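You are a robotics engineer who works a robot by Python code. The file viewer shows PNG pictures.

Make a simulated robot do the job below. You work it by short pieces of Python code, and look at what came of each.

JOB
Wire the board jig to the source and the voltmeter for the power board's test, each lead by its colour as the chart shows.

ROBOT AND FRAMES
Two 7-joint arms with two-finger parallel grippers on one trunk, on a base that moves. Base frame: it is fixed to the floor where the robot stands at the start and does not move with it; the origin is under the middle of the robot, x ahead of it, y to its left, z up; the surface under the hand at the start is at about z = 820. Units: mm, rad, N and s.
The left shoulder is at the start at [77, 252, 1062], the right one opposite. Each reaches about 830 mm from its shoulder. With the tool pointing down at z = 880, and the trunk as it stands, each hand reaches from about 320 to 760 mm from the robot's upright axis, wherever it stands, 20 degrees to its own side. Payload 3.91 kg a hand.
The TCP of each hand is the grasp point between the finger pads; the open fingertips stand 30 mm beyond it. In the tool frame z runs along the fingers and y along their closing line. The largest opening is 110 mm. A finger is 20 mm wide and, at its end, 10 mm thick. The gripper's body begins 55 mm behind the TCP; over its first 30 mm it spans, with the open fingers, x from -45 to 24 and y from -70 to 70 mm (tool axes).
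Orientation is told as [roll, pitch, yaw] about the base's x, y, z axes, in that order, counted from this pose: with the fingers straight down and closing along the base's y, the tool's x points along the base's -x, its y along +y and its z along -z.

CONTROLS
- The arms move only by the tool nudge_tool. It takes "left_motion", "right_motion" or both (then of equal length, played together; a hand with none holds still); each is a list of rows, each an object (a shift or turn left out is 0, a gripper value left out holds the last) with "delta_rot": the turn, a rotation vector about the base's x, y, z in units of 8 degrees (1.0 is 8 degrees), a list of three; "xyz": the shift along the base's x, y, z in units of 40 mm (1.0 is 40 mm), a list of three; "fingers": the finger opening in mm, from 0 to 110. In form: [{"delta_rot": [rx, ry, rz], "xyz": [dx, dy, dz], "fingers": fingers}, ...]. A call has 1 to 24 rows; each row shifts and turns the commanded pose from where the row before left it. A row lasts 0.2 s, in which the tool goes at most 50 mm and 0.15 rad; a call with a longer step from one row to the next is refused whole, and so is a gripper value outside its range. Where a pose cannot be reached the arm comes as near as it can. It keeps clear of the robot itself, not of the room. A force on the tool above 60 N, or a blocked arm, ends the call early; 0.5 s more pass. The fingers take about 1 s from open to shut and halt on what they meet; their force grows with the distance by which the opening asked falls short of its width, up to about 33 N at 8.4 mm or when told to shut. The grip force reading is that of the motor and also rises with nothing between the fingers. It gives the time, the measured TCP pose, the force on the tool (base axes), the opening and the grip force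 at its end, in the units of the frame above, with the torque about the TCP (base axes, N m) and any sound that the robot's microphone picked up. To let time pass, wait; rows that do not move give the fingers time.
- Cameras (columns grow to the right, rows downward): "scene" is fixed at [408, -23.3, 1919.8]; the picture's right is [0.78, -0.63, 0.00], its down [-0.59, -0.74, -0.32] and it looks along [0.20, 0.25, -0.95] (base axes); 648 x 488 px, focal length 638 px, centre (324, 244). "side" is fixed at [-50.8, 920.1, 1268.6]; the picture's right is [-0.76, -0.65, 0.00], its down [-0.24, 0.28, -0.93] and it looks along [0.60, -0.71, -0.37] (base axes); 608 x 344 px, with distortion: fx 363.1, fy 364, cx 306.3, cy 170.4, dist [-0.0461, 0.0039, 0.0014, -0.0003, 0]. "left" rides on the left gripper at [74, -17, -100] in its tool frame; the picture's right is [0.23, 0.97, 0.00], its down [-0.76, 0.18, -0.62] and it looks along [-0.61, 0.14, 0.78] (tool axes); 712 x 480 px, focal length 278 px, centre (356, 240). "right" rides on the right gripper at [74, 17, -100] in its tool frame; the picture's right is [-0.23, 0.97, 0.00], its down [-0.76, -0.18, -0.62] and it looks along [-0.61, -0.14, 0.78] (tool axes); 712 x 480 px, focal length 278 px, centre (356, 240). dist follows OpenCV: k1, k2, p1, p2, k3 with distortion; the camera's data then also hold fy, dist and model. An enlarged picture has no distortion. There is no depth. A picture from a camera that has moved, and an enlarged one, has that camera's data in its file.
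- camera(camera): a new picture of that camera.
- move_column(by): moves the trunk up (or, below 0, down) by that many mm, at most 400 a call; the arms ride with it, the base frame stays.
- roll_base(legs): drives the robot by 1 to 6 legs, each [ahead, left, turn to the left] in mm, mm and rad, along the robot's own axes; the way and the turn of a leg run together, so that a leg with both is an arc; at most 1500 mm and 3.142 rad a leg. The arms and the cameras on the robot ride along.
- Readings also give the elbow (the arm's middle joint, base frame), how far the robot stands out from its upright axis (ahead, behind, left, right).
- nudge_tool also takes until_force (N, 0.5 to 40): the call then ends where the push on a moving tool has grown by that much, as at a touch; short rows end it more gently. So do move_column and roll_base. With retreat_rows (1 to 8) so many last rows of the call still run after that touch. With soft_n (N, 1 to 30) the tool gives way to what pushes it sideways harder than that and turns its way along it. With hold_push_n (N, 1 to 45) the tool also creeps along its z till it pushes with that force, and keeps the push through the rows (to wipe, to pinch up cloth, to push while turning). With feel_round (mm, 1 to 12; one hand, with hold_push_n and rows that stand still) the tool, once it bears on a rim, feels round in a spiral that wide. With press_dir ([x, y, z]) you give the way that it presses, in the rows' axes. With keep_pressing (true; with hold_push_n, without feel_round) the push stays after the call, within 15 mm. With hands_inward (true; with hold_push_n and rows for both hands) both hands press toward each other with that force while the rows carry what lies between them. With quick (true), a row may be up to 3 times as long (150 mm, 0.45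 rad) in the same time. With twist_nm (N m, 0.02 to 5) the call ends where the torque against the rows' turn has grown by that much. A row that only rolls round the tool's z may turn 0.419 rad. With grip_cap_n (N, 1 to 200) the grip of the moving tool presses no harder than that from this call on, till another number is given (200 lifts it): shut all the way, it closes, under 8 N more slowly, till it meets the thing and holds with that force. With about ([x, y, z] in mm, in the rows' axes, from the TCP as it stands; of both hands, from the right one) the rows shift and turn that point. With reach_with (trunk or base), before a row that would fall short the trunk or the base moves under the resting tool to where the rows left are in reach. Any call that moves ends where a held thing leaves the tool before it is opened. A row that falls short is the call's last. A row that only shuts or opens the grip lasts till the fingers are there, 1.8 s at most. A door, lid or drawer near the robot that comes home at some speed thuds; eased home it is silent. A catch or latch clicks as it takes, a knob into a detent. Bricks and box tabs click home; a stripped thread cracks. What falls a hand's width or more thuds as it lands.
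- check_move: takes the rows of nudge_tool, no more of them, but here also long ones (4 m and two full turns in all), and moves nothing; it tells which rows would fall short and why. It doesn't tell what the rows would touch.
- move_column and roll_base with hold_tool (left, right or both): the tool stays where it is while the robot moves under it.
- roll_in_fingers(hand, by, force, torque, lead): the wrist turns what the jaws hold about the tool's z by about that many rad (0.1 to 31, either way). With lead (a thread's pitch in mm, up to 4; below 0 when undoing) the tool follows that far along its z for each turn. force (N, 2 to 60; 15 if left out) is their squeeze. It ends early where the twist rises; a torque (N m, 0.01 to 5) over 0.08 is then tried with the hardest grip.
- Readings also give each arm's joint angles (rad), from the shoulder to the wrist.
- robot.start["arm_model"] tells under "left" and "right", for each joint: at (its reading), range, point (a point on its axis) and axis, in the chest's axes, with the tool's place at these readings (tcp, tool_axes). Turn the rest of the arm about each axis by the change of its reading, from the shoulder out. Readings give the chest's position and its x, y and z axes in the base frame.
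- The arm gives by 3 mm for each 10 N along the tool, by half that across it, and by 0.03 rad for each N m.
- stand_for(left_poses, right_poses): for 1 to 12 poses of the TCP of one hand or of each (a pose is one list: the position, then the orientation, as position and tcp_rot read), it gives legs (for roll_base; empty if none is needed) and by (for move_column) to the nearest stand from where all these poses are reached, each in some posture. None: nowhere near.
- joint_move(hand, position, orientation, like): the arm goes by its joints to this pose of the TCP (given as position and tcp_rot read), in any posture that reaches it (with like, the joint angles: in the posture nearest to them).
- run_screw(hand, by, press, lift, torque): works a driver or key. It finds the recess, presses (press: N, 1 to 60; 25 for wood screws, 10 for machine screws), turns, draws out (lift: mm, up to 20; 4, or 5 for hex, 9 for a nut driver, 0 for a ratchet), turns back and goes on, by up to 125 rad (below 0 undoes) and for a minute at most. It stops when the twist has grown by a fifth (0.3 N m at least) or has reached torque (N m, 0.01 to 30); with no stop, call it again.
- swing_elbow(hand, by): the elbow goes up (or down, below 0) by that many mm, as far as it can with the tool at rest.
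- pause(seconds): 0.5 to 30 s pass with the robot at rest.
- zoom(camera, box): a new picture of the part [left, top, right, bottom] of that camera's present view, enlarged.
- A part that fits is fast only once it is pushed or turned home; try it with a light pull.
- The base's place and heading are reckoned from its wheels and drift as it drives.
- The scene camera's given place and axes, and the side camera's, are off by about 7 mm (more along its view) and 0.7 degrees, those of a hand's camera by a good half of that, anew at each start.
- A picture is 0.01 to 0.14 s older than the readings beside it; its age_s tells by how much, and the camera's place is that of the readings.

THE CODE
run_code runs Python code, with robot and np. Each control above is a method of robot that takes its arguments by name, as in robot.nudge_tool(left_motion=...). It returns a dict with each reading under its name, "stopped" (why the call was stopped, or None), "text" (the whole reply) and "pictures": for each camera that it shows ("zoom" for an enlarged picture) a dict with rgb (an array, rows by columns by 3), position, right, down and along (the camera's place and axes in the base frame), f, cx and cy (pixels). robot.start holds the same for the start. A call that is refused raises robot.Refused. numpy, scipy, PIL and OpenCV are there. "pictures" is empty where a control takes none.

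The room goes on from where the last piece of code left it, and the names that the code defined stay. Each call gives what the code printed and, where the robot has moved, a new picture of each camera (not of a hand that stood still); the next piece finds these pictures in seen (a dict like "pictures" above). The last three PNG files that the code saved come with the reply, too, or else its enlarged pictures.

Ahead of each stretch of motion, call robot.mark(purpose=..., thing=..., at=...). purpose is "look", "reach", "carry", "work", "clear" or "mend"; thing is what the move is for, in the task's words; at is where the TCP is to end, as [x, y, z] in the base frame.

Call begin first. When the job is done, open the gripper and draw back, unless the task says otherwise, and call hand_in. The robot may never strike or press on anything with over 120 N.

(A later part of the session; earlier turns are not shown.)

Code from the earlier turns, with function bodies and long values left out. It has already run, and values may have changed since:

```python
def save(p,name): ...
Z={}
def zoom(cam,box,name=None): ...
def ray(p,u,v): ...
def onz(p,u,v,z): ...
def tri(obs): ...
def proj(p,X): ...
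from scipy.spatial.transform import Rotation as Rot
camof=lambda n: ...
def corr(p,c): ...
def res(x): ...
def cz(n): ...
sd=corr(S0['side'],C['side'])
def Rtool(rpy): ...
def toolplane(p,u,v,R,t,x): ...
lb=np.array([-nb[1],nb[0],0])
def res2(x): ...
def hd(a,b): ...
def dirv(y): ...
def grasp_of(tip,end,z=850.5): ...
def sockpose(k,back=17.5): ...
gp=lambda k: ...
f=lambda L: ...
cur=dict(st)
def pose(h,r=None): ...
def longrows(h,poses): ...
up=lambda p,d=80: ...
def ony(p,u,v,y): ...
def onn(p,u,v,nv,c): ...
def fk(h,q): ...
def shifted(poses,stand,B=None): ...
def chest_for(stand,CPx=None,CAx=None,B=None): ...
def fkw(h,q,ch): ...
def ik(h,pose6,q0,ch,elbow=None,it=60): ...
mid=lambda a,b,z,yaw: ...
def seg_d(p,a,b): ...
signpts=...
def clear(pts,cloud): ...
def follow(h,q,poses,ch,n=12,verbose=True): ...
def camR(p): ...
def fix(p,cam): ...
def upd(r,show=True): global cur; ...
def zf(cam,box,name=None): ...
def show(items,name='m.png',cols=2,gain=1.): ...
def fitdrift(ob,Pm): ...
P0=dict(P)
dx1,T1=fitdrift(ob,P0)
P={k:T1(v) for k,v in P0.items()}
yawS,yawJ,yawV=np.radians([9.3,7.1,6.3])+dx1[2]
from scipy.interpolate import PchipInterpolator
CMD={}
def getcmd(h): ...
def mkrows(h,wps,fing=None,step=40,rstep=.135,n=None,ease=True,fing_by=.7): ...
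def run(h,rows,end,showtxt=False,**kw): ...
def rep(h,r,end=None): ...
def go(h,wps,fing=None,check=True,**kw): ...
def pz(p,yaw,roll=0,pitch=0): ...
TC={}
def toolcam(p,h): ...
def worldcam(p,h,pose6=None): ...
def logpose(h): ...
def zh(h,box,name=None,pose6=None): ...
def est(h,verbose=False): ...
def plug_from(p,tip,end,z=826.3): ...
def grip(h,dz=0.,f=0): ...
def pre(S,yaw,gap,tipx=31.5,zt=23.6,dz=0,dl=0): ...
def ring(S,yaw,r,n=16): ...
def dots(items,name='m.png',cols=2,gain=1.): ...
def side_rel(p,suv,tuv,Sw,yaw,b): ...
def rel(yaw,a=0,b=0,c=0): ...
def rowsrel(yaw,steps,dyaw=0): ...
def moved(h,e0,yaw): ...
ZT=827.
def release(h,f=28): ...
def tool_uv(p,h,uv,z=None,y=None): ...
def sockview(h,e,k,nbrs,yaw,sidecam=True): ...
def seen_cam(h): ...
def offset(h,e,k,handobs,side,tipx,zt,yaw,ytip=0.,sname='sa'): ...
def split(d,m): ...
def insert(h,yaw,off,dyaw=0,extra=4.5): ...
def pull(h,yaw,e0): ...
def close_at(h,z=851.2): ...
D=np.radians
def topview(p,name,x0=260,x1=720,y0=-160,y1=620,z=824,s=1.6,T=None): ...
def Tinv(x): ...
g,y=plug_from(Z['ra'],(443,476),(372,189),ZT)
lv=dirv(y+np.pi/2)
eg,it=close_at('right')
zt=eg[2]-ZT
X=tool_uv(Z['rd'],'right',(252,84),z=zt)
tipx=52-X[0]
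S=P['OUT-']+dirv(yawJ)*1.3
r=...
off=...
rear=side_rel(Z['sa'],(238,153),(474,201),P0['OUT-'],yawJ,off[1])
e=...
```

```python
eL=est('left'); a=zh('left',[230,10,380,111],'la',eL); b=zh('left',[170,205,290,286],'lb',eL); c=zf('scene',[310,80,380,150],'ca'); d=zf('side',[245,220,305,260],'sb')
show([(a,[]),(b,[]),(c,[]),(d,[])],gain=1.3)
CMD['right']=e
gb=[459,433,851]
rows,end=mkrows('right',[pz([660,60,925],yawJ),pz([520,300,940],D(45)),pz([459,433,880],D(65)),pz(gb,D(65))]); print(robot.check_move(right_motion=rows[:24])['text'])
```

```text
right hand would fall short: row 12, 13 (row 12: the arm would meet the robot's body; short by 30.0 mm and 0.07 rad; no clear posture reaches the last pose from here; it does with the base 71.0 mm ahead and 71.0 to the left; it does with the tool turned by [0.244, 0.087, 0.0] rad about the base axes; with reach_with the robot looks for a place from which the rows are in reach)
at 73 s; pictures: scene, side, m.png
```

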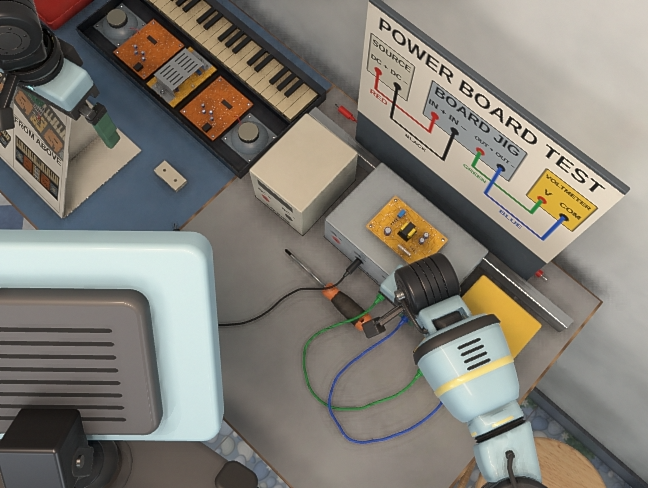

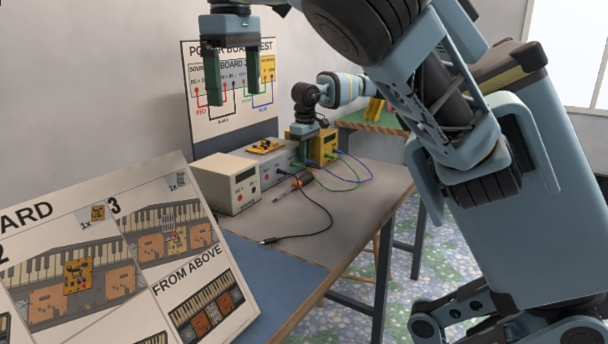

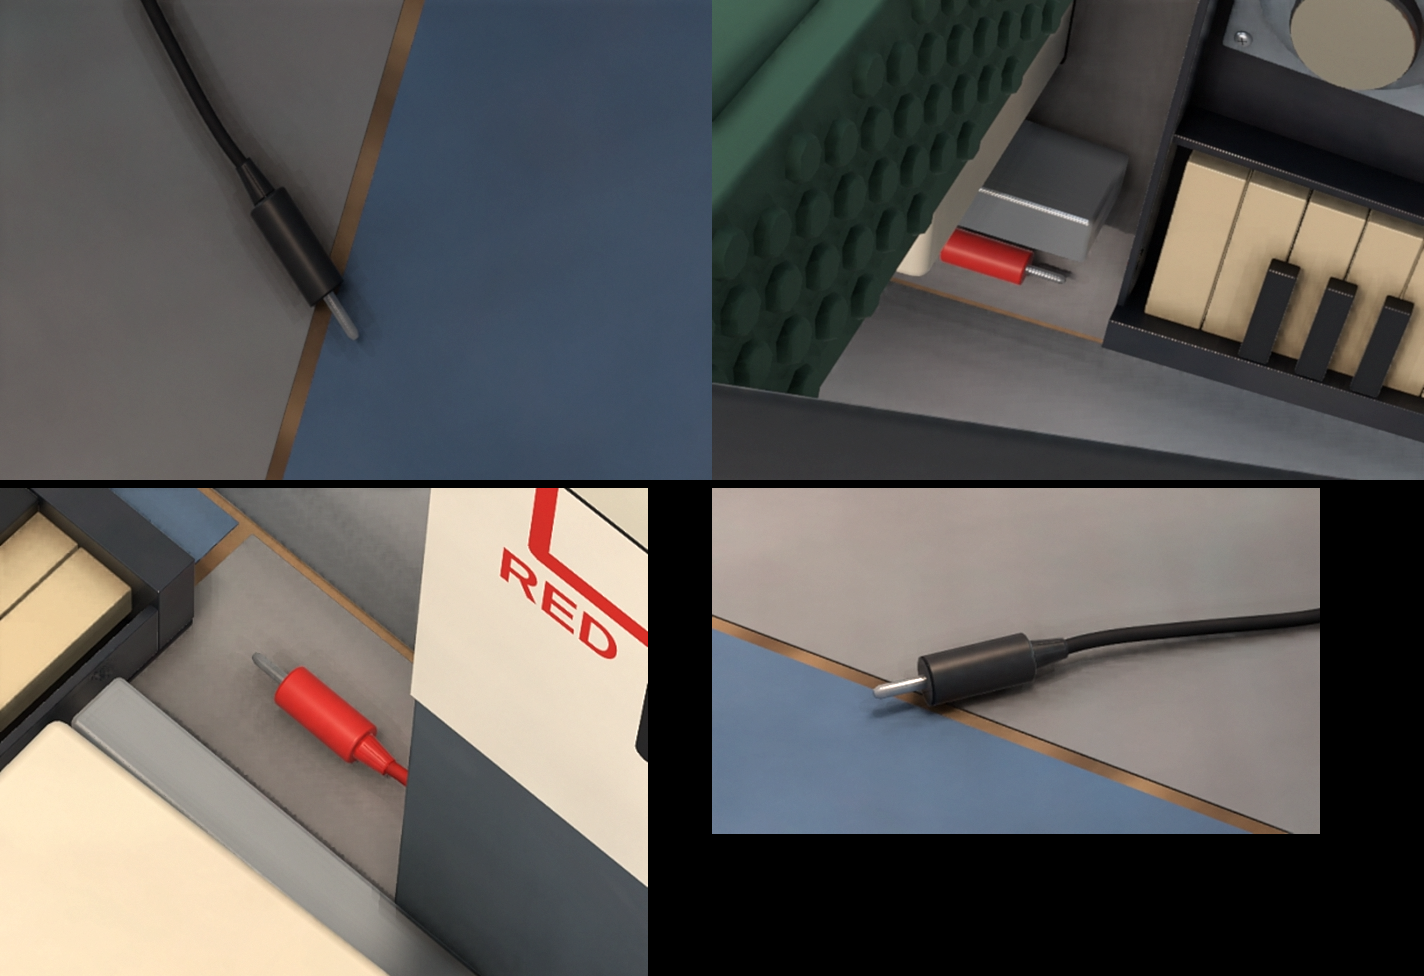

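```python
def camT(p,T,dyaw):
    q=dict(p); q['position']=T(p['position']); Rz=Rot.from_euler('z',dyaw).as_matrix()
    for k in('right','down','along'): q[k]=Rz@p[k]
    return q
ca=camT(Z['ca'],T1,dx1[2]); lb_=Z['lb']; nb1=dirv(D(7.1)+dx1[2])
for nm,u1,u2 in[('rail back',(121,190),(374,260)),('rail front',(73,234),(376,222)),('red tip',(253,168),(353,278)),('kbd top corner',(193,72),(391,347))]:
    X,rs=tri([(ca,*u1),(lb_,*u2)]); print(nm,X,rs,'n',(X@nb1).round(1))
gR,yR=plug_from(ca,(253,168),(389,281),ZT); print('n',gR@nb1)
print('table back edge n',onz(ca,330,105,820.5)@nb1,onz(lb_,280,311,820.5)@nb1)
print('chart edge',T1(np.array([820.7-1.5,373.9+3,1237])),[onn(ca,*uv,nb1,c).round(0).tolist() for uv in[(411,207),(396,412)] for c in (856,862,868)])
gB,yB=plug_from(Z['la'],(357,340),(243,163),ZT)
g2,y2=plug_from(camT(Z['sb'],T1,dx1[2]),(161,205),(354,160),ZT)
print(cur['chest position'],cur['chest axes'],cur['robot x, y, heading'],cur['left_joint angles'])
```

```text
rail back [809.3 468.9 853.8] [1.1, 1.1] n 858.7
rail front [789.2 464.9 857.4] [0.8, 0.8] n 838.2
red tip [853.1 464.1 823.7] [0.7, 0.7] n 901.6
kbd top corner [849.3 486.  851.2] [1.2, 1.2] n 900.4
tip [851.3 462.  827. ] end [857.  410.6 827. ] len 51.7 yaw 96.3 grasp [854.7 430.7 827. ]
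n 899.3259258414427
table back edge n 932.2853424303479 934.0629682242627
chart edge [ 822.1  370.3 1237. ] [[819.0, 368.0, 964.0], [824.0, 373.0, 951.0], [829.0, 378.0, 938.0], [819.0, 366.0, 861.0], [824.0, 371.0, 847.0], [830.0, 377.0, 833.0]]
tip [469.3 463.4 827. ] end [446.4 417.  827. ] len 51.8 yaw 63.7 grasp [455.4 435.1 827. ]
tip [467.  462.7 827. ] end [443.4 416.6 827. ] len 51.8 yaw 62.9 grasp [452.7 434.7 827. ]
[136.5, 118.3, 1075.8] [[0.8043, 0.2651, -0.5318], [-0.3131, 0.9497, 0.0], [0.5051, 0.1665, 0.8468]] [78.0, 99.8, 0.317] [0.058, 2.435, 0.944, 1.532, 2.311, -1.775, 0.648]
at 73 s; pictures: none, as the robot has not moved
```

```python
B1=np.array(cur['robot x, y, heading']); CP1=np.array(cur['chest position']); CA1=np.array(cur['chest axes']).T
for y_ in (-200,-250,-300): print('guard tip',ony(sd,447,197,y_))
chTL=np.array([824,370,1237.]); chBL=np.array([824,370,850.])
chartpts=np.array([chBL+(chTL-chBL)*t-lb*s for t in np.linspace(0,1,40) for s in np.arange(0,401,10)])
SD=P['DC-']; 
seq1=[pz([455,435,900],yB),pz([455,435,851],yB),pz([530,370,915],D(35)),pre(SD,yawS,7),pre(SD,yawS,-13),pz([600,340,1000],D(20))]
qL=np.array(cur['left_joint angles'])
for stand in[(64,55,-.3),(70,70,-.3),(75,60,-.25)]:
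    print(stand,robot.check_move(left_motion=longrows('left',shifted(seq1,stand,B1)))['text'][:140])
    q1=follow('left',qL,seq1,chest_for(stand,CP1,CA1,B1))
```

```text
guard tip [ 277.7 -200.   749.9]
guard tip [ 292.4 -250.   726.8]
guard tip [ 307.1 -300.   703.7]
(64, 55, -0.3) every row is in reach
   [455 435 900] [-0.26, 1.08, 1.15, 2.39, 1.53, -1.99, 1.8] elb [219. 591. 967.] sign 103 chart 278 err 0.0
   [455 435 851] [-0.31, 1.03, 1.02, 2.39, 1.39, -1.87, 1.75] elb [200. 588. 957.] sign 125 chart 375 err 0.0
   [530 370 915] [-0.2, 1.48, 0.94, 2.24, 1.63, -1.75, 1.51] elb [ 319.  588. 1049.] sign 103 chart 294 err 0.0
   [589. 319. 884.] [-0.34, 1.79, 0.85, 2.07, 1.66, -1.45, 1.12] elb [ 390.  552. 1108.] sign 100 chart 240 err 0.0
   [608. 322. 884.] [-0.36, 1.83, 0.85, 1.99, 1.68, -1.43, 1.07] elb [ 399.  545. 1115.] sign 102 chart 220 err 0.0
   [ 600  340 1000] [-0.14, 1.81, 0.96, 1.94, 1.83, -1.73, 1.22] elb [ 383.  552. 1133.] sign 105 chart 220 err 0.0
(70, 70, -0.3) every row is in reach
   [455 435 900] [-0.24, 1.09, 1.13, 2.43, 1.55, -1.99, 1.87] elb [230. 606. 966.] sign 90 chart 271 err 0.0
   [455 435 851] [-0.3, 1.04, 1.0, 2.43, 1.39, -1.87, 1.81] elb [210. 603. 956.] sign 116 chart 375 err 0.0
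   [530 370 915] [-0.18, 1.51, 0.91, 2.27, 1.64, -1.73, 1.57] elb [ 332.  601. 1055.] sign 92 chart 294 err 0.0
   [589. 319. 884.] [-0.33, 1.83, 0.83, 2.1, 1.67, -1.42, 1.17] elb [ 402.  562. 1116.] sign 89 chart 240 err 0.0
   [608. 322. 884.] [-0.35, 1.86, 0.83, 2.02, 1.69, -1.4, 1.12] elb [ 411.  555. 1121.] sign 90 chart 220 err 0.0
   [ 600  340 1000] [-0.12, 1.84, 0.94, 1.97, 1.86, -1.7, 1.26] elb [ 392.  563. 1141.] sign 93 chart 220 err 0.0
(75, 60, -0.25) every row is in reach
   [455 435 900] [-0.15, 1.14, 1.03, 2.41, 1.54, -1.99, 1.85] elb [227. 603. 967.] sign 98 chart 271 err 0.0
   [455 435 851] [-0.21, 1.08, 0.91, 2.41, 1.39, -1.87, 1.8] elb [208. 600. 954.] sign 117 chart 375 err 0.0
   [530 370 915] [-0.09, 1.58, 0.79, 2.25, 1.66, -1.67, 1.55] elb [ 325.  599. 1072.] sign 102 chart 294 err 0.0
   [589. 319. 884.] [-0.29, 1.91, 0.75, 2.07, 1.71, -1.35, 1.14] elb [ 398.  553. 1136.] sign 103 chart 240 err 0.0
   [608. 322. 884.] [-0.31, 1.95, 0.76, 2.0, 1.73, -1.34, 1.09] elb [ 406.  546. 1140.] sign 107 chart 220 err 0.0
   [ 600  340 1000] [-0.07, 1.92, 0.84, 1.94, 1.9, -1.63, 1.22] elb [ 381.  556. 1162.] sign 111 chart 220 err 0.0
at 73 s; pictures: scene, side
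```

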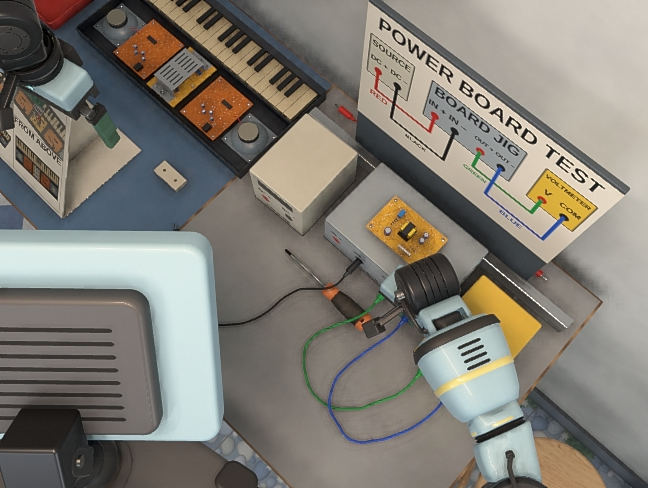

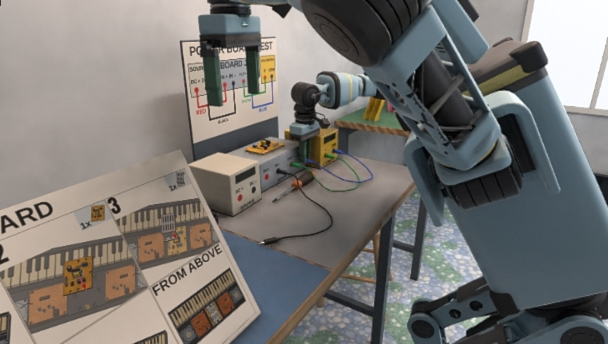

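```python
def handpts(h,t,R,pts,ax):
    L=[(t+R@np.array([x,y,z]),0) for x in(-24,24) for y in(-52,0,52) for z in(-57,-105)]
    L+=[(t+R@TC[h][0]+R@np.array([8,0,-8]),22)]+[(t+R@np.array([45,TC[h][0][1]*.6,-125]),12)]
    L+=[(t+R@np.array([0,0,z]),40) for z in(-125,-150)]
    w=pts[5]; fa=(pts[3]-w)/np.linalg.norm(pts[3]-w)
    L+=[(w+ax[5]*s*18,36) for s in(-1,1)]+[(w+fa*50+ax[5]*s*15,28) for s in(-1,1)]+[(w+fa*d_,r_) for d_,r_ in((100,60),(140,58),(190,45),(250,45),(309,55))]
    L+=[(pts[1]+(pts[3]-pts[1])*s,50) for s in(.4,.6,.8)]
    return L
def follow2(h,q,start,wps,ch,verbose=False,n=6):
    W=np.array([start]+[np.array(w,float) for w in wps]); d=np.diff(W,axis=0)
    c=np.maximum(np.maximum(np.linalg.norm(d[:,:3],axis=1)/40,np.linalg.norm(d[:,3:],axis=1)/.135),1e-3); s=np.r_[0,np.cumsum(c)]; F=PchipInterpolator(s,W)
    tot=[1e9,1e9,1e9,0]
    for i in range(len(wps)):
        m=[1e9,1e9,1e9,0]
        for u in np.linspace(s[i],s[i+1],max(3,int(c[i]*1.5))+1)[1:]:
            q,er=ik(h,F(u),q,ch); t,R,pts,ax=fkw(h,q,ch); H=handpts(h,t,R,pts,ax)
            m[0]=min(m[0],min(np.linalg.norm(signpts-p,axis=1).min()-r for p,r in H)); m[1]=min(m[1],min(np.linalg.norm(chartpts-p,axis=1).min()-r for p,r in H)); m[2]=min(m[2],min(955-p@nb1-r for p,r in H)); m[3]=max(m[3],er)
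        tot=[min(tot[0],m[0]),min(tot[1],m[1]),min(tot[2],m[2]),max(tot[3],m[3])]
        if verbose: print('  ',W[i+1,:3].round(0),q.round(2).tolist(),'elb',pts[3].round(0),'sign,chart,wall',np.round(m[:3]),round(m[3],3))
    return q,tot
SI=P['IN+']; SP=P['DC+']
sA=[pz([455,435,885],yB),pz([455,435,851],yB),pz([490,400,895],D(52)),pz([555,330,905],D(20)),pre(SD,yawS,7),pre(SD,yawS,-13)]
sB=[pz([600,325,925],D(10)),pz([640,400,1000],D(35)),pz([760,490,1000],D(80)),pz([838,498,965],D(96)),pz([850,445,915],D(96)),pz([850,431,851],D(96))]
sC=[pz([850,438,900],D(96)),pz([848,485,990],D(92)),pz([835,492,1100],D(55),0,D(-15)),pz([828,468,1230],D(32),0,D(-50)),pz([826,445,1340],D(25),0,D(-72)),pz([815,448,1450],D(25),0,D(-85))]
sD=[pz([640,450,1450],D(25),0,D(-85)),pz([505,440,1400],D(25),0,D(-78)),pz([505,425,1290],D(20),0,D(-55)),pz([540,370,1140],D(15),0,D(-30)),pz([580,285,990],D(10),0,D(-8)),pre(SI,yawJ,7),pre(SI,yawJ,-13)]
sE=[pz([635,238,925],yawJ),pz([520,420,930],D(95)),pz([515,440,851],D(105)),pz([540,400,900],D(50)),pre(SP,yawS,7),pre(SP,yawS,-13)]
def standfrom(sh,h): 
    v=Rot.from_euler('z',h).apply([79.5,254.6,0]); return (sh[0]-v[0],sh[1]-v[1],h)
def trial(stand,verbose=False):
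    ch=chest_for(stand,CP1,CA1,B1); q=qL.copy(); t,R,_,_=fkw('left',q,ch); start=np.r_[t,0,0,stand[2]]; out=[]
    for sq in(sA,sB,sC,sD,sE):
        q,tot=follow2('left',q,start,sq,ch,verbose); start=np.array(sq[-1]); out.append([round(tot[0]),round(tot[1]),round(tot[3],3)])
    return out
for sh,h in[((315,210),-.45),((310,190),-.45),((320,175),-.45),((320,175),-.3),((330,150),-.3),((300,200),-.3)]:
    sdn=standfrom(sh,h); print(sh,np.round(sdn,1),trial(sdn))
```

```text
(315, 210) [132.7  15.3  -0.4] [[54, 152, np.float64(0.082)], [50, 13, np.float64(0.0)], [112, 7, np.float64(0.009)], [53, 141, np.float64(0.874)], [54, 144, np.float64(0.0)]]
(310, 190) [127.7  -4.7  -0.4] [[75, 157, np.float64(0.079)], [69, 14, np.float64(0.0)], [130, 7, np.float64(0.005)], [72, 141, np.float64(0.88)], [72, 145, np.float64(0.0)]]
(320, 175) [137.7 -19.7  -0.4] [[94, 150, np.float64(0.15)], [83, 14, np.float64(0.0)], [138, 7, np.float64(0.01)], [83, 142, np.float64(0.945)], [82, 145, np.float64(0.0)]]
(320, 175) [168.8 -44.7  -0.3] [[89, 135, np.float64(0.001)], [79, 14, np.float64(0.0)], [132, 7, np.float64(0.0)], [80, 142, np.float64(0.708)], [80, 145, np.float64(0.0)]]
(330, 150) [178.8 -69.7  -0.3] [[115, 128, np.float64(0.001)], [101, 14, np.float64(0.0)], [149, 7, np.float64(0.0)], [101, 142, np.float64(0.775)], [101, 146, np.float64(0.0)]]
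(300, 200) [148.8 -19.7  -0.3] [[67, 151, np.float64(0.001)], [61, 14, np.float64(0.0)], [122, 7, np.float64(0.0)], [61, 141, np.float64(0.609)], [62, 145, np.float64(0.0)]]
at 73 s; pictures: none, as the robot has not moved
```

```python
sdn=standfrom((305,195),-.33); print(sdn); trial(sdn,True)
```

```text
(np.float64(147.28827866015976), np.float64(-20.10095990493525), -0.33)
   [455. 435. 885.] [1.96, 2.47, -1.49, 2.41, 1.64, -1.46, 1.38] elb [ 153.  488. 1108.] sign,chart,wall [112. 149. 227.] 0.001
   [455. 435. 851.] [1.97, 2.45, -1.62, 2.4, 1.54, -1.38, 1.4] elb [ 158.  491. 1101.] sign,chart,wall [122. 318. 395.] 0.0
   [490. 400. 895.] [1.96, 2.31, -1.42, 2.43, 1.66, -1.5, 1.36] elb [ 202.  509. 1104.] sign,chart,wall [125. 279. 368.] 0.0
   [555. 330. 905.] [1.95, 1.95, -1.32, 2.4, 1.68, -1.58, 1.13] elb [ 316.  525. 1090.] sign,chart,wall [104. 222. 315.] 0.0
   [589. 319. 884.] [1.92, 1.83, -1.36, 2.31, 1.61, -1.53, 0.97] elb [ 356.  522. 1084.] sign,chart,wall [ 78. 189. 283.] 0.0
   [608. 322. 884.] [1.92, 1.79, -1.36, 2.24, 1.61, -1.55, 0.95] elb [ 371.  519. 1081.] sign,chart,wall [ 71. 170. 263.] 0.0
   [600. 325. 925.] [1.97, 1.81, -1.26, 2.25, 1.7, -1.67, 0.96] elb [ 363.  521. 1082.] sign,chart,wall [ 73. 174. 267.] 0.0
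   [ 640.  400. 1000.] [2.03, 1.76, -1.1, 1.92, 1.72, -1.91, 1.13] elb [ 376.  518. 1082.] sign,chart,wall [ 71. 135. 226.] 0.0
   [ 760.  490. 1000.] [2.05, 1.44, -1.05, 1.22, 1.4, -1.97, 1.46] elb [ 474.  479. 1074.] sign,chart,wall [65. 53. 86.] 0.0
   [838. 498. 965.] [2.12, 1.14, -1.08, 0.69, 1.18, -1.86, 1.49] elb [ 551.  416. 1077.] sign,chart,wall [112.  25.  12.] 0.0
   [850. 445. 915.] [1.94, 1.15, -1.06, 0.88, 1.29, -1.78, 1.69] elb [ 547.  419. 1049.] sign,chart,wall [165.  25.   6.] 0.0
   [850. 431. 851.] [1.79, 1.16, -1.07, 0.94, 1.35, -1.64, 1.74] elb [ 542.  422. 1026.] sign,chart,wall [160.  14.   7.] 0.0
   [850. 438. 900.] [1.9, 1.16, -1.06, 0.92, 1.31, -1.75, 1.71] elb [ 545.  421. 1043.] sign,chart,wall [160.  15.   7.] 0.0
   [848. 485. 990.] [2.21, 1.07, -1.09, 0.59, 1.12, -1.9, 1.4] elb [ 565.  397. 1093.] sign,chart,wall [169.  25.   2.] 0.0
   [ 835.  492. 1100.] [2.44, 1.13, -1.19, 0.85, 0.97, -1.97, 0.82] elb [ 544.  415. 1126.] sign,chart,wall [172.   7.   2.] 0.0
   [ 828.  468. 1230.] [2.56, 1.28, -1.16, 1.38, 0.82, -1.76, 0.62] elb [ 503.  453. 1127.] sign,chart,wall [125.  29.  29.] 0.0
   [ 826.  445. 1340.] [2.66, 1.23, -1.11, 1.44, 0.69, -1.56, 0.52] elb [ 505.  446. 1145.] sign,chart,wall [124.  41.  90.] 0.0
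   [ 815.  448. 1450.] [2.81, 1.08, -1.09, 1.24, 0.55, -1.43, 0.38] elb [ 517.  416. 1189.] sign,chart,wall [146. 109. 115.] 0.0
   [ 640.  450. 1450.] [2.95, 1.25, -0.93, 1.69, 0.65, -1.87, 0.33] elb [ 473.  459. 1171.] sign,chart,wall [130. 175. 158.] 0.0
   [ 505.  440. 1400.] [2.95, 1.27, -0.76, 1.96, 0.83, -1.99, 0.35] elb [ 466.  466. 1167.] sign,chart,wall [122. 309. 334.] 0.421
   [ 505.  425. 1290.] [2.95, 1.41, -0.82, 2.05, 1.4, -1.99, 0.75] elb [ 441.  489. 1133.] sign,chart,wall [ 88. 322. 387.] 0.649
   [ 540.  370. 1140.] [1.99, 1.99, -0.48, 2.29, 1.85, -1.93, 0.94] elb [ 290.  524. 1108.] sign,chart,wall [ 71. 282. 376.] 0.675
   [580. 285. 990.] [1.78, 1.78, -0.82, 2.4, 1.8, -1.74, 1.16] elb [ 372.  517. 1101.] sign,chart,wall [ 79. 227. 320.] 0.0
   [625. 235. 884.] [1.61, 1.51, -1.0, 2.27, 1.58, -1.63, 1.19] elb [ 453.  490. 1057.] sign,chart,wall [ 66. 161. 254.] 0.0
   [645. 237. 884.] [1.62, 1.47, -1.0, 2.2, 1.57, -1.65, 1.15] elb [ 463.  485. 1051.] sign,chart,wall [ 77. 141. 234.] 0.0
   [635. 238. 925.] [1.69, 1.49, -0.94, 2.22, 1.66, -1.75, 1.18] elb [ 461.  487. 1059.] sign,chart,wall [ 80. 145. 237.] 0.0
   [520. 420. 930.] [1.69, 2.28, -1.18, 2.29, 1.81, -1.42, 2.03] elb [ 225.  504. 1159.] sign,chart,wall [ 66. 158. 250.] 0.0
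   [515. 440. 851.] [1.67, 2.25, -1.46, 2.26, 1.64, -1.2, 2.17] elb [ 235.  508. 1152.] sign,chart,wall [102. 253. 337.] 0.0
   [540. 400. 900.] [1.71, 2.17, -1.25, 2.3, 1.72, -1.39, 1.36] elb [ 258.  515. 1141.] sign,chart,wall [102. 229. 319.] 0.0
   [580. 374. 884.] [1.7, 1.99, -1.24, 2.25, 1.66, -1.41, 0.76] elb [ 313.  522. 1120.] sign,chart,wall [115. 198. 287.] 0.0
   [600. 377. 884.] [1.7, 1.94, -1.23, 2.18, 1.66, -1.43, 0.75] elb [ 330.  522. 1113.] sign,chart,wall [105. 179. 267.] 0.0
at 73 s; pictures: none, as the robot has not moved
```

```python
sC=[pz([850,438,900],D(96)),pz([846,488,975],D(92)),pz([828,503,1090],D(52),0,D(-12)),pz([826,475,1230],D(30),0,D(-50)),pz([826,447,1340],D(22),0,D(-72)),pz([815,448,1450],D(18),0,D(-85))]
sD=[pz([650,450,1450],D(0),0,D(-88)),pz([505,440,1400],D(-25),0,D(-85)),pz([505,425,1290],D(-30),0,D(-68)),pz([540,370,1140],D(-20),0,D(-38)),pz([580,285,990],D(0),0,D(-10)),pre(SI,yawJ,7)]
for sh,h in[((305,195),-.33),((305,195),-.25),((300,205),-.4)]:
    sdn=standfrom(sh,h); print(np.round(sdn,2).tolist())
    for sq in(sA+sB+sC, [sA[0],sA[4],sB[1],sB[3],sB[5],sC[1],sC[3],sC[5]]+sD+sE[1:]):
        try: print('   ',robot.check_move(left_motion=longrows('left',shifted(sq,sdn,B1)))['text'][:200])
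        except robot.Refused as ex: print(ex)
```

```text
[147.29, -20.1, -0.33]
    every row is in reach
    every row is in reach
[164.98, -32.02, -0.25]
    every row is in reach
    every row is in reach
[127.63, 1.46, -0.4]
    every row is in reach
    left hand would fall short: row 10 (row 10: joint 1, 6 at its end (1 is at the shoulder); short by 10.0 mm and 0.035 rad; another posture of the arm reaches the last pose; with reach_with the robot lo
at 73 s; pictures: scene, side
```

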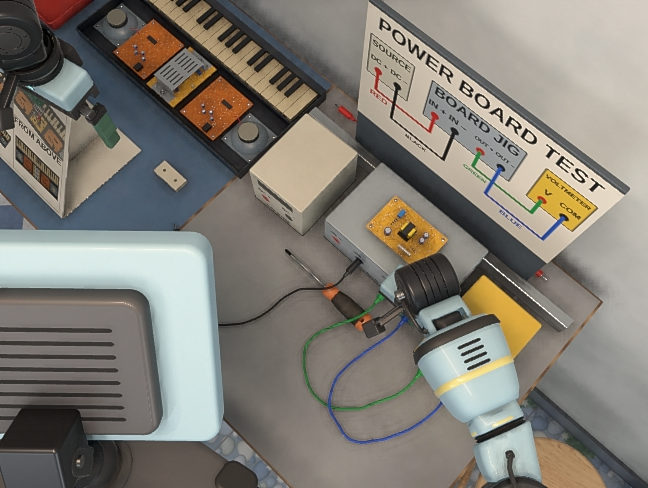

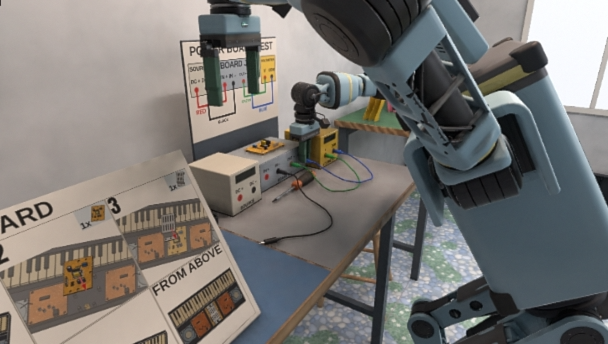

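```python
robot.mark(purpose='clear',thing='blue lead',at=[570,70,1040])
e=release('right',28); CMD['right']=e-np.r_[dirv(yawJ)*2.5,0,0,0]
r=go('right',[pz([662,59,928],yawJ),pz([570,70,1040],D(15))],fing=45)
if r and not r['stopped']:
    robot.mark(purpose='reach',thing='black lead',at=[455,435,851])
    r=upd(robot.roll_base(legs=[[70.4,-122,-0.637]])); CMD.clear()
```

```text
right t 74.0 pos [669.4  57.9 887.5] rot [ 0.2 -1.   6.7] F [-0.1, -0.1, 0.5] gap 27.4 0.1 elb [ 548. -227. 1088.] stop None
    ["right joints allow a turn about the tool's z of: [5.061, -0.873]"]
right t 75.8 pos [ 569.4   73.2 1039.3] rot [ 0.1  0.7 15. ] F [0.2, 0.1, -0.7] gap 44.7 0.1 elb [ 532. -225. 1158.] stop None
    err [-0.6  3.2 -0.7] [ 0.1  0.7 -0. ] q [2.48, 0.72, -1.49, 1.89, -1.21, 1.78, -1.87]
    ["right joints allow a turn about the tool's z of: [5.061, -1.222]"]
t: 77.8
left_position: [689.5, 104.7, 1184.6]
left_tcp_rot: [0.003, 0.002, -0.325]
left_force: [-0.7, -0.3, -0.8]
left_ft_torque: [0.04, -0.01, 0.0]
left_finger_gap: 110.0
left_finger_force: 0.0
left_joint angles: [0.061, 2.438, 0.944, 1.527, 2.311, -1.78, 0.648]
left_elbow: [507.5, 339.0, 1290.0]
right_position: [527.5, -332.7, 1041.2]
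right_tcp_rot: [0.006, 0.011, -0.382]
right_force: [-1.4, -0.1, -0.7]
right_ft_torque: [0.03, 0.04, 0.02]
right_finger_gap: 44.7
right_finger_force: 0.1
right_joint angles: [2.48, 0.723, -1.492, 1.89, -1.208, 1.775, -1.868]
right_elbow: [319.0, -544.5, 1156.2]
robot x, y, heading: [149.3, -17.0, -0.324]
chest position: [206.4, -36.1, 1074.0]
at 78 s; pictures: scene, right, left, side
```

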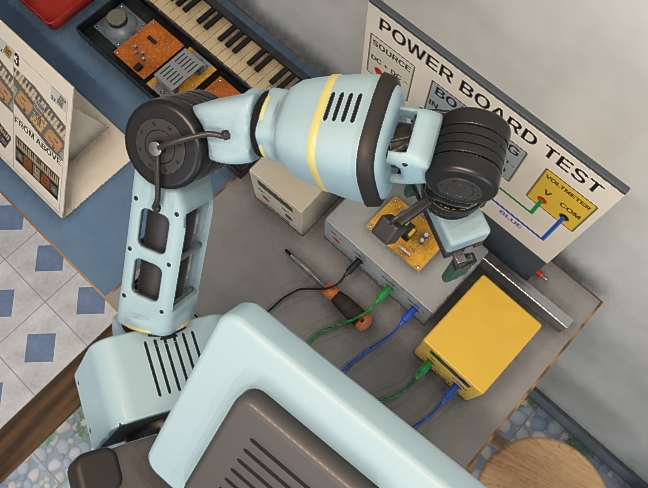

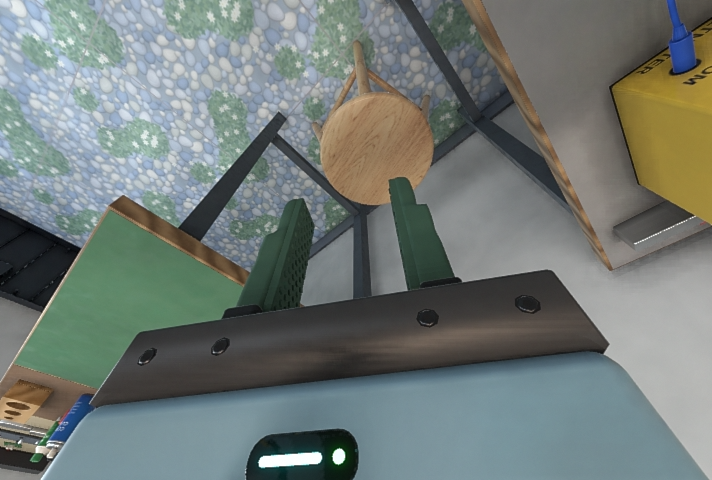

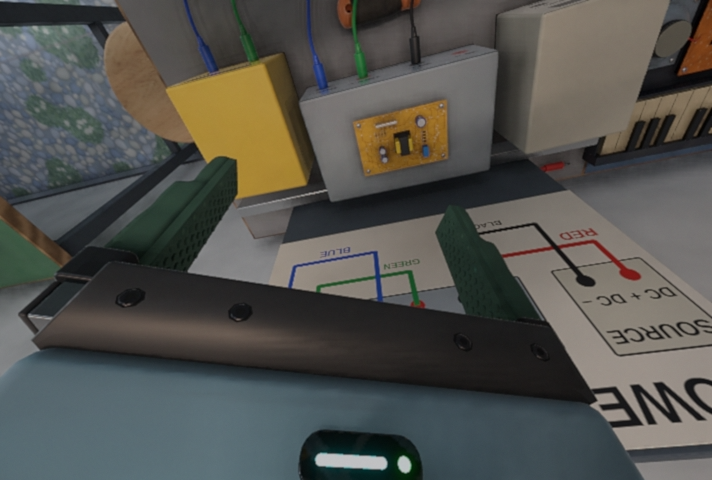

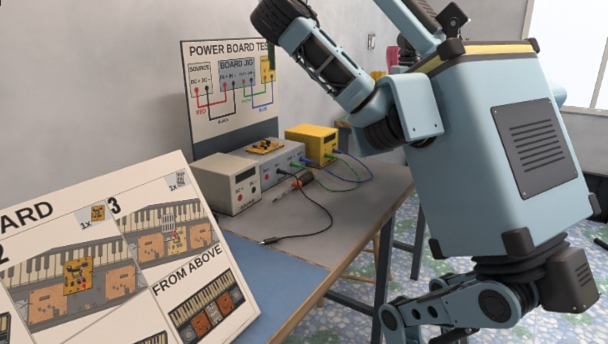

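```python
eL=est('left',True)
a=zh('left',[160,10,340,131],'la',eL); b=zh('left',[330,0,530,135],'lb',eL); c=zh('left',[470,90,650,211],'lc',eL); d=zh('left',[490,0,670,121],'ld',eL)
P['redtip']=np.array([851.3,462,827.])
show([(x,list(P.values())) for x in(a,b,c,d)],gain=1.5)
```

```text
read [ 689.5  104.7 1184.6] fk [ 688.8  105.1 1184.8] viacam [ 688.8  104.4 1184.3]
at 78 s; pictures: m.png
```

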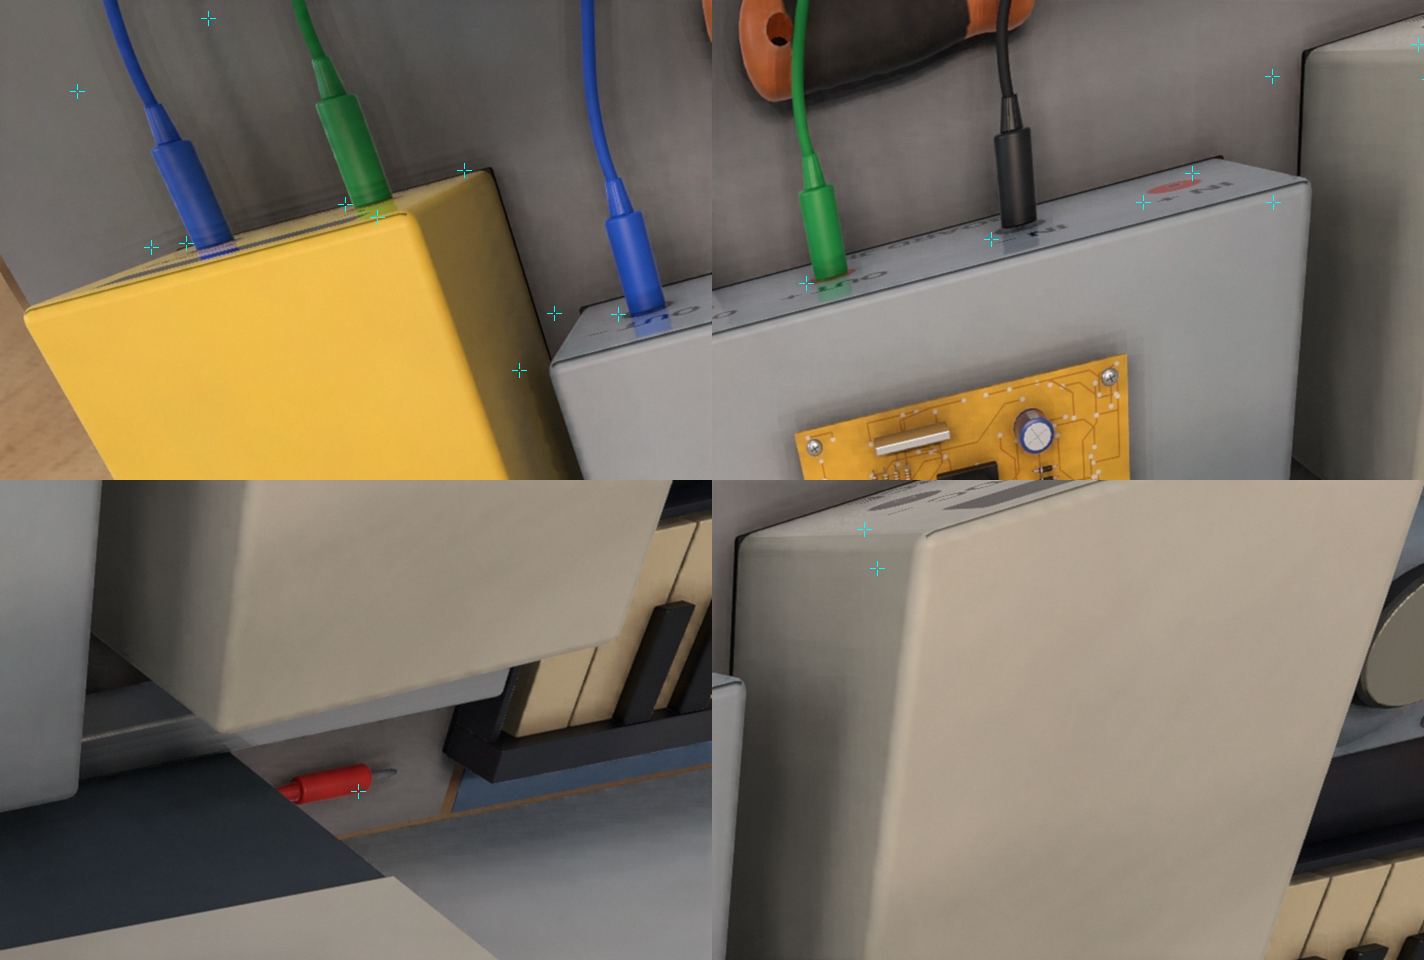

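```python
P1=dict(P); P1['blackLtip']=np.array([469.3,463.4,827]); P1['blackLend']=np.array([446.4,417,827])
ob=[('la','vBL',492,168),('la','vTL',408,212),('la','vTR',24,310),('la','jigBR',581,308),('la','jigTR',550,365),('la','OUT-',648,309),
('lb','OUT+',120,276),('lb','IN-',307,225),('lb','IN+',463,186),('lb','jigBL',511,156),('lb','jigTL',598,181),('lb','srcBR',591,50),
('lc','redtip',396,291),('ld','DC-',193,20),('ld','srcTR',214,56),('ld','srcBR',24,58)]
dx2,T2=fitdrift(ob,P1)
P={k:T2(v) for k,v in P1.items()}
yawS2,yawJ2=yawS+dx2[2],yawJ+dx2[2]
for k in('DC+','DC-','IN+','redtip','blackLtip','blackLend'): print(k,P[k])
print(np.degrees([yawS2,yawJ2]))
```

```text
drift [-2.9  9. ] 1.03 0.3 res [-1. -1.  4. -0. -1.  1.  1.  0.  2. -1.  0. -2.  1. -2.  1.  0. -1. -1.
 -2. -1. -0. -0. -0.  5.  1. -0. -2. -0. -2. -0. -0.  3.]
DC+ [611.3 389.5 860.2]
DC- [620.6 334.4 860.2]
IN+ [659.1 249.2 860.2]
redtip [842.8 475.5 827. ]
blackLtip [460.8 470.  827. ]
blackLend [438.7 423.2 827. ]
[10.   7.8]
at 78 s; pictures: none, as the robot has not moved
```

```python
signpts=T2(signpts-[0,5,0]); chartpts=T2(chartpts); nb2=dirv(D(7.1)+dx1[2]+dx2[2]); wall2=T2(nb1*955)@nb2; print(wall2)
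g,y=grasp_of(P['blackLtip'],P['blackLend']); print(g,np.degrees(y))
CMD['left']=eL
robot.mark(purpose='reach',thing='black lead',at=[float(g[0]),float(g[1]),851])
r=go('left',[pz([565,295,1075],D(22)),pz([462,425,935],D(58)),pz([g[0],g[1],880],y)],fing=32)
if r:
    e=est('left',True)
    a=zh('left',[262,110,442,231],'la',e); 
    w=worldcam(seen_cam('left'),'left',e); its=[(a,[[g[0],g[1],ZT],P['blackLtip']])]
    for j in('DC+','DC-'):
        u,v=proj(w,P[j]); print(u,v)
        if 30<u<680 and 30<v<450: its.append((zh('left',[max(0,u-60),v-40,max(0,u-60)+120,v+41],'n'+j,e),[P[j]]))
    show(its,gain=1.5)
```

```text
954.6620407546645
[447.4 441.5 850.5] 64.76120636728368
left t 81.6 pos [446.5 442.1 880.7] rot [-0.2  0.  64.7] F [-0.2, 0.1, 0.1] gap 31.6 0.0 elb [ 150.  483. 1145.] stop None
    err [-0.9  0.6  0.7] [-0.2  0.  -0.1] q [1.81, 2.51, -1.47, 2.42, 1.67, -1.31, 1.37]
    ["left joints allow a turn about the tool's z of: [4.363, -1.571]"]
read [446.5 442.1 880.7] fk [448.6 443.  881.1] viacam [448.9 442.4 881.2]
-26.200043789136487 174.07967415489918
-215.2879112058207 33.61068682651572
at 82 s; pictures: scene, left, side, m.png
```

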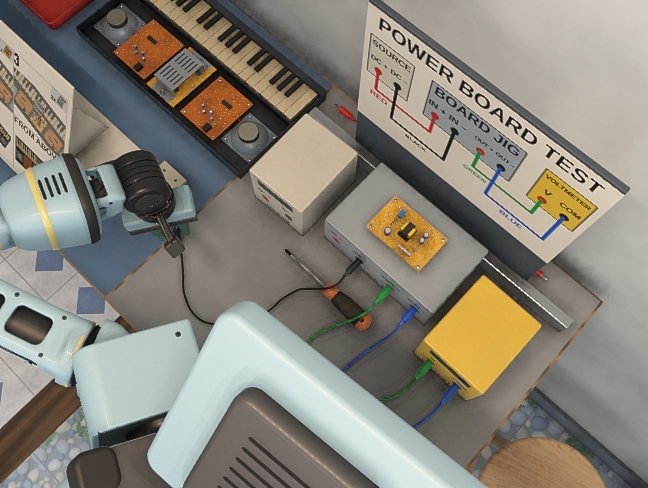

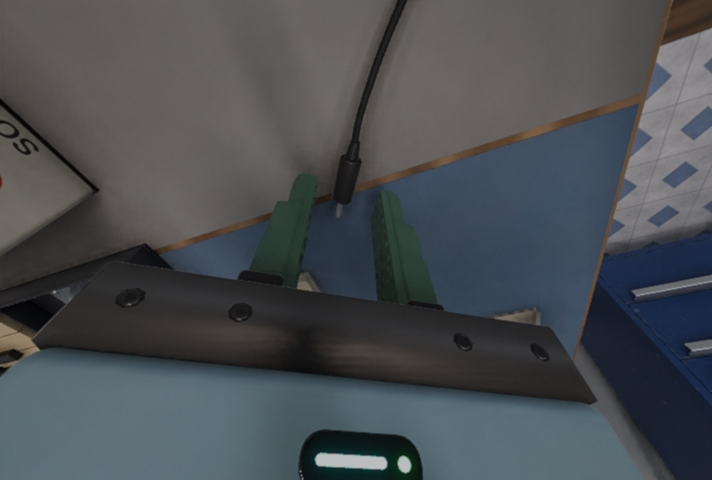

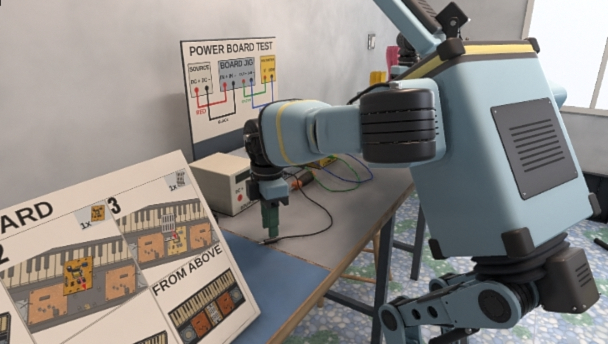

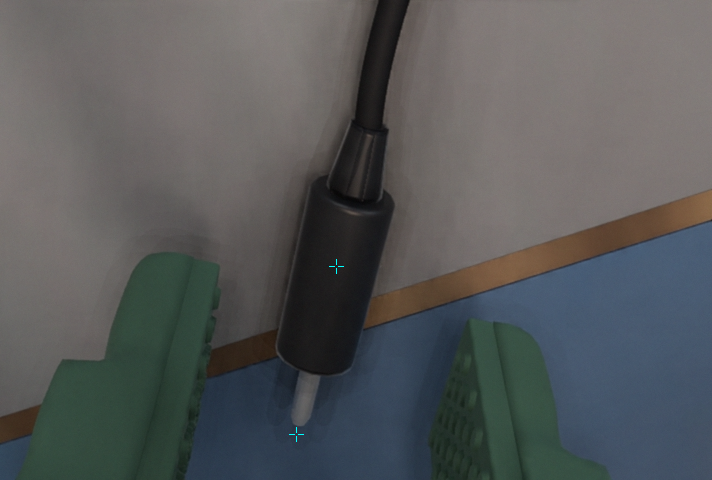

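```python
g,y=plug_from(Z['la'],(300,428),(370,124),ZT)
CMD['left']=e
r=go('left',[pz([g[0],g[1],866],y),pz([g[0],g[1],851.8],y)],step=12)
if r:
    eg,it=close_at('left'); d=zf('side',[250,220,295,255],'sa'); show([it,(d,[])],gain=1.5)
```

```text
tip [459.9 468.9 827. ] end [438.1 421.6 827. ] len 52.0 yaw 65.3 grasp [446.7 440.3 827. ]
left t 82.5 pos [446.  440.3 849.2] rot [ 0.2 -0.2 65.1] F [0.0, 0.5, -0.2] gap 31.6 0.1 elb [ 157.  489. 1139.] stop None
    err [-0.7  0.  -2.6] [ 0.2 -0.2 -0.1] q [1.82, 2.47, -1.59, 2.42, 1.57, -1.25, 1.42]
    ["left joints allow a turn about the tool's z of: [4.363, -1.571]"]
left t 83.1 pos [446.3 439.5 851.4] rot [ 0.2 -0.2 65. ] F [-0.5, -0.1, 0.5] gap 11.5 33.3 elb [ 158.  490. 1139.] stop None
    ["left joints allow a turn about the tool's z of: [4.363, -1.571]"]
read [446.3 439.5 851.4] fk [447.4 439.7 851.7] viacam [447.2 441.3 851.7]
at 83 s; pictures: scene, left, side, m.png
```

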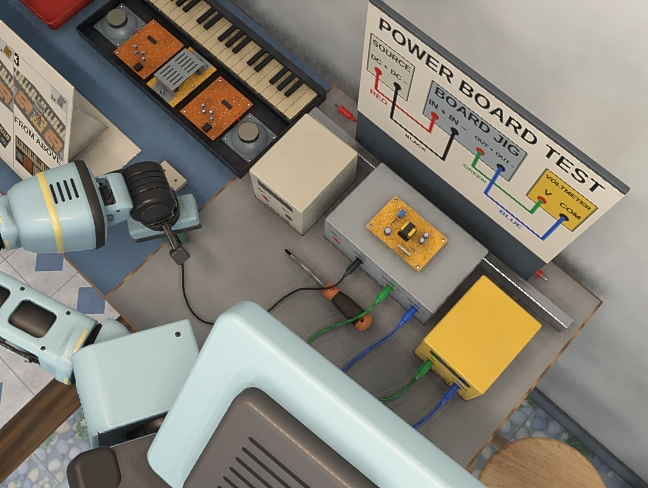

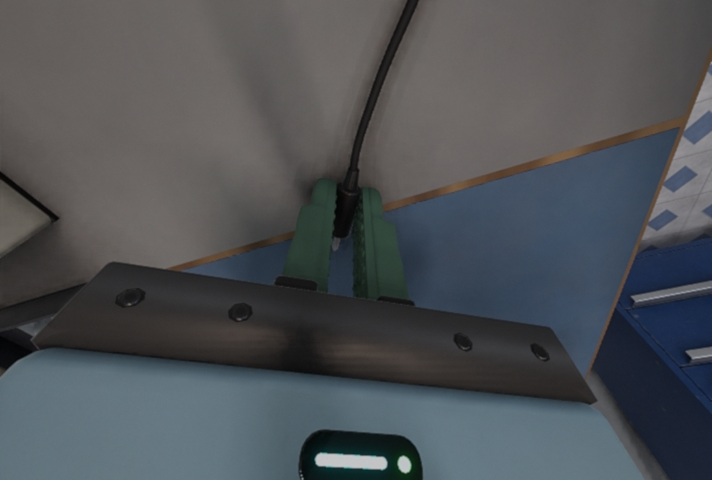

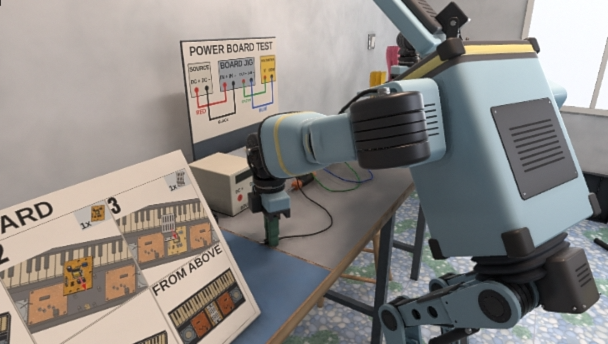

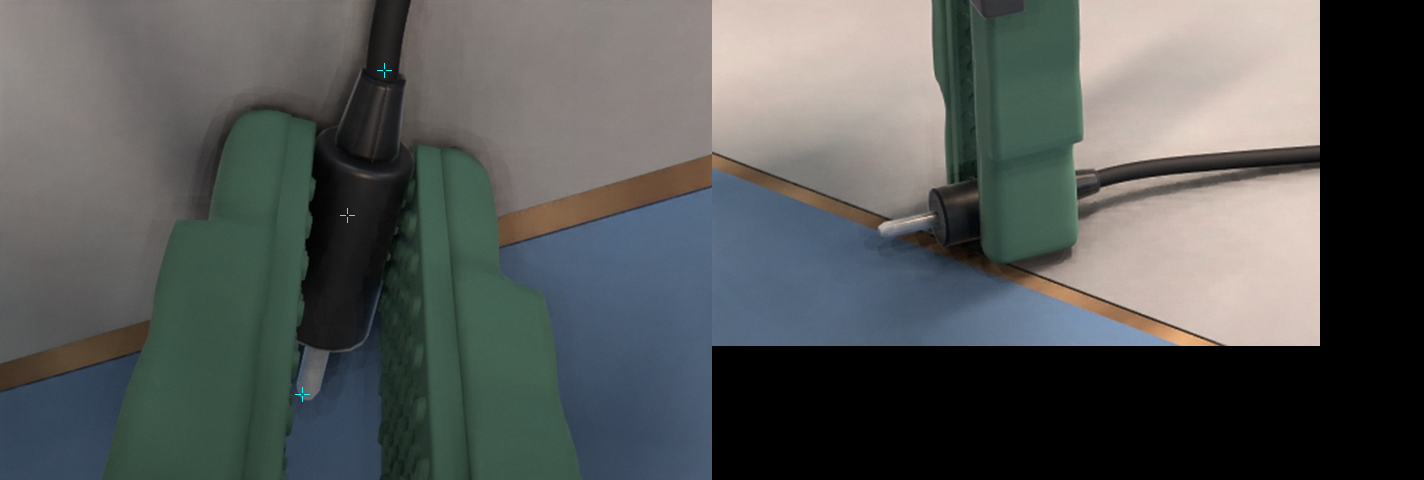

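```python
for z_ in(24.5,26): 
    a_,b_=tool_uv(Z['rd'],'left',(306,402),z=z_),tool_uv(Z['rd'],'left',(384,75),z=z_); print(z_,a_,b_,np.linalg.norm(a_-b_))
zt=25.3; Xt=tool_uv(Z['rd'],'left',(306,402),z=zt); tipx=-Xt[0]; ytip=Xt[1]; print(tipx,ytip)
S=P['DC-'].copy(); S[2]=860.5
robot.mark(purpose='carry',thing='black lead',at=[float(v) for v in pre(S,yawS2,-13,tipx,zt)[:3]])
CMD['left']=eg
r=go('left',[pz([458,428,882],D(60)),pz([515,370,908],D(36)),pre(S,yawS2,26,tipx,zt,dz=8),pre(S,yawS2,8,tipx,zt)])
if r:
    e=est('left',True); sockview('left',e,'DC-',['DC+'],yawS2)
```

```text
24.5 [-32.6   0.7  24.5] [20.   0.1 24.5] 52.68714497327097
26 [-33.9   0.9  26. ] [19.4  0.2 26. ] 53.32751404240042
33.33559747065236 0.8194765209466812
left t 85.7 pos [578.6 328.1 886.5] rot [-0.1  0.2 10. ] F [0.3, -0.4, -0.2] gap 11.5 32.9 elb [ 344.  528. 1106.] stop None
    err [-1.3  0.8  0.7] [-0.1  0.2  0.1] q [1.72, 1.89, -1.2, 2.34, 1.65, -1.47, 0.97]
    ["left joints allow a turn about the tool's z of: [3.84, -1.92]"]
read [578.6 328.1 886.5] fk [578.  328.6 885.5] viacam [578.9 328.2 886.7]
at 86 s; pictures: scene, left, side, m.png
```

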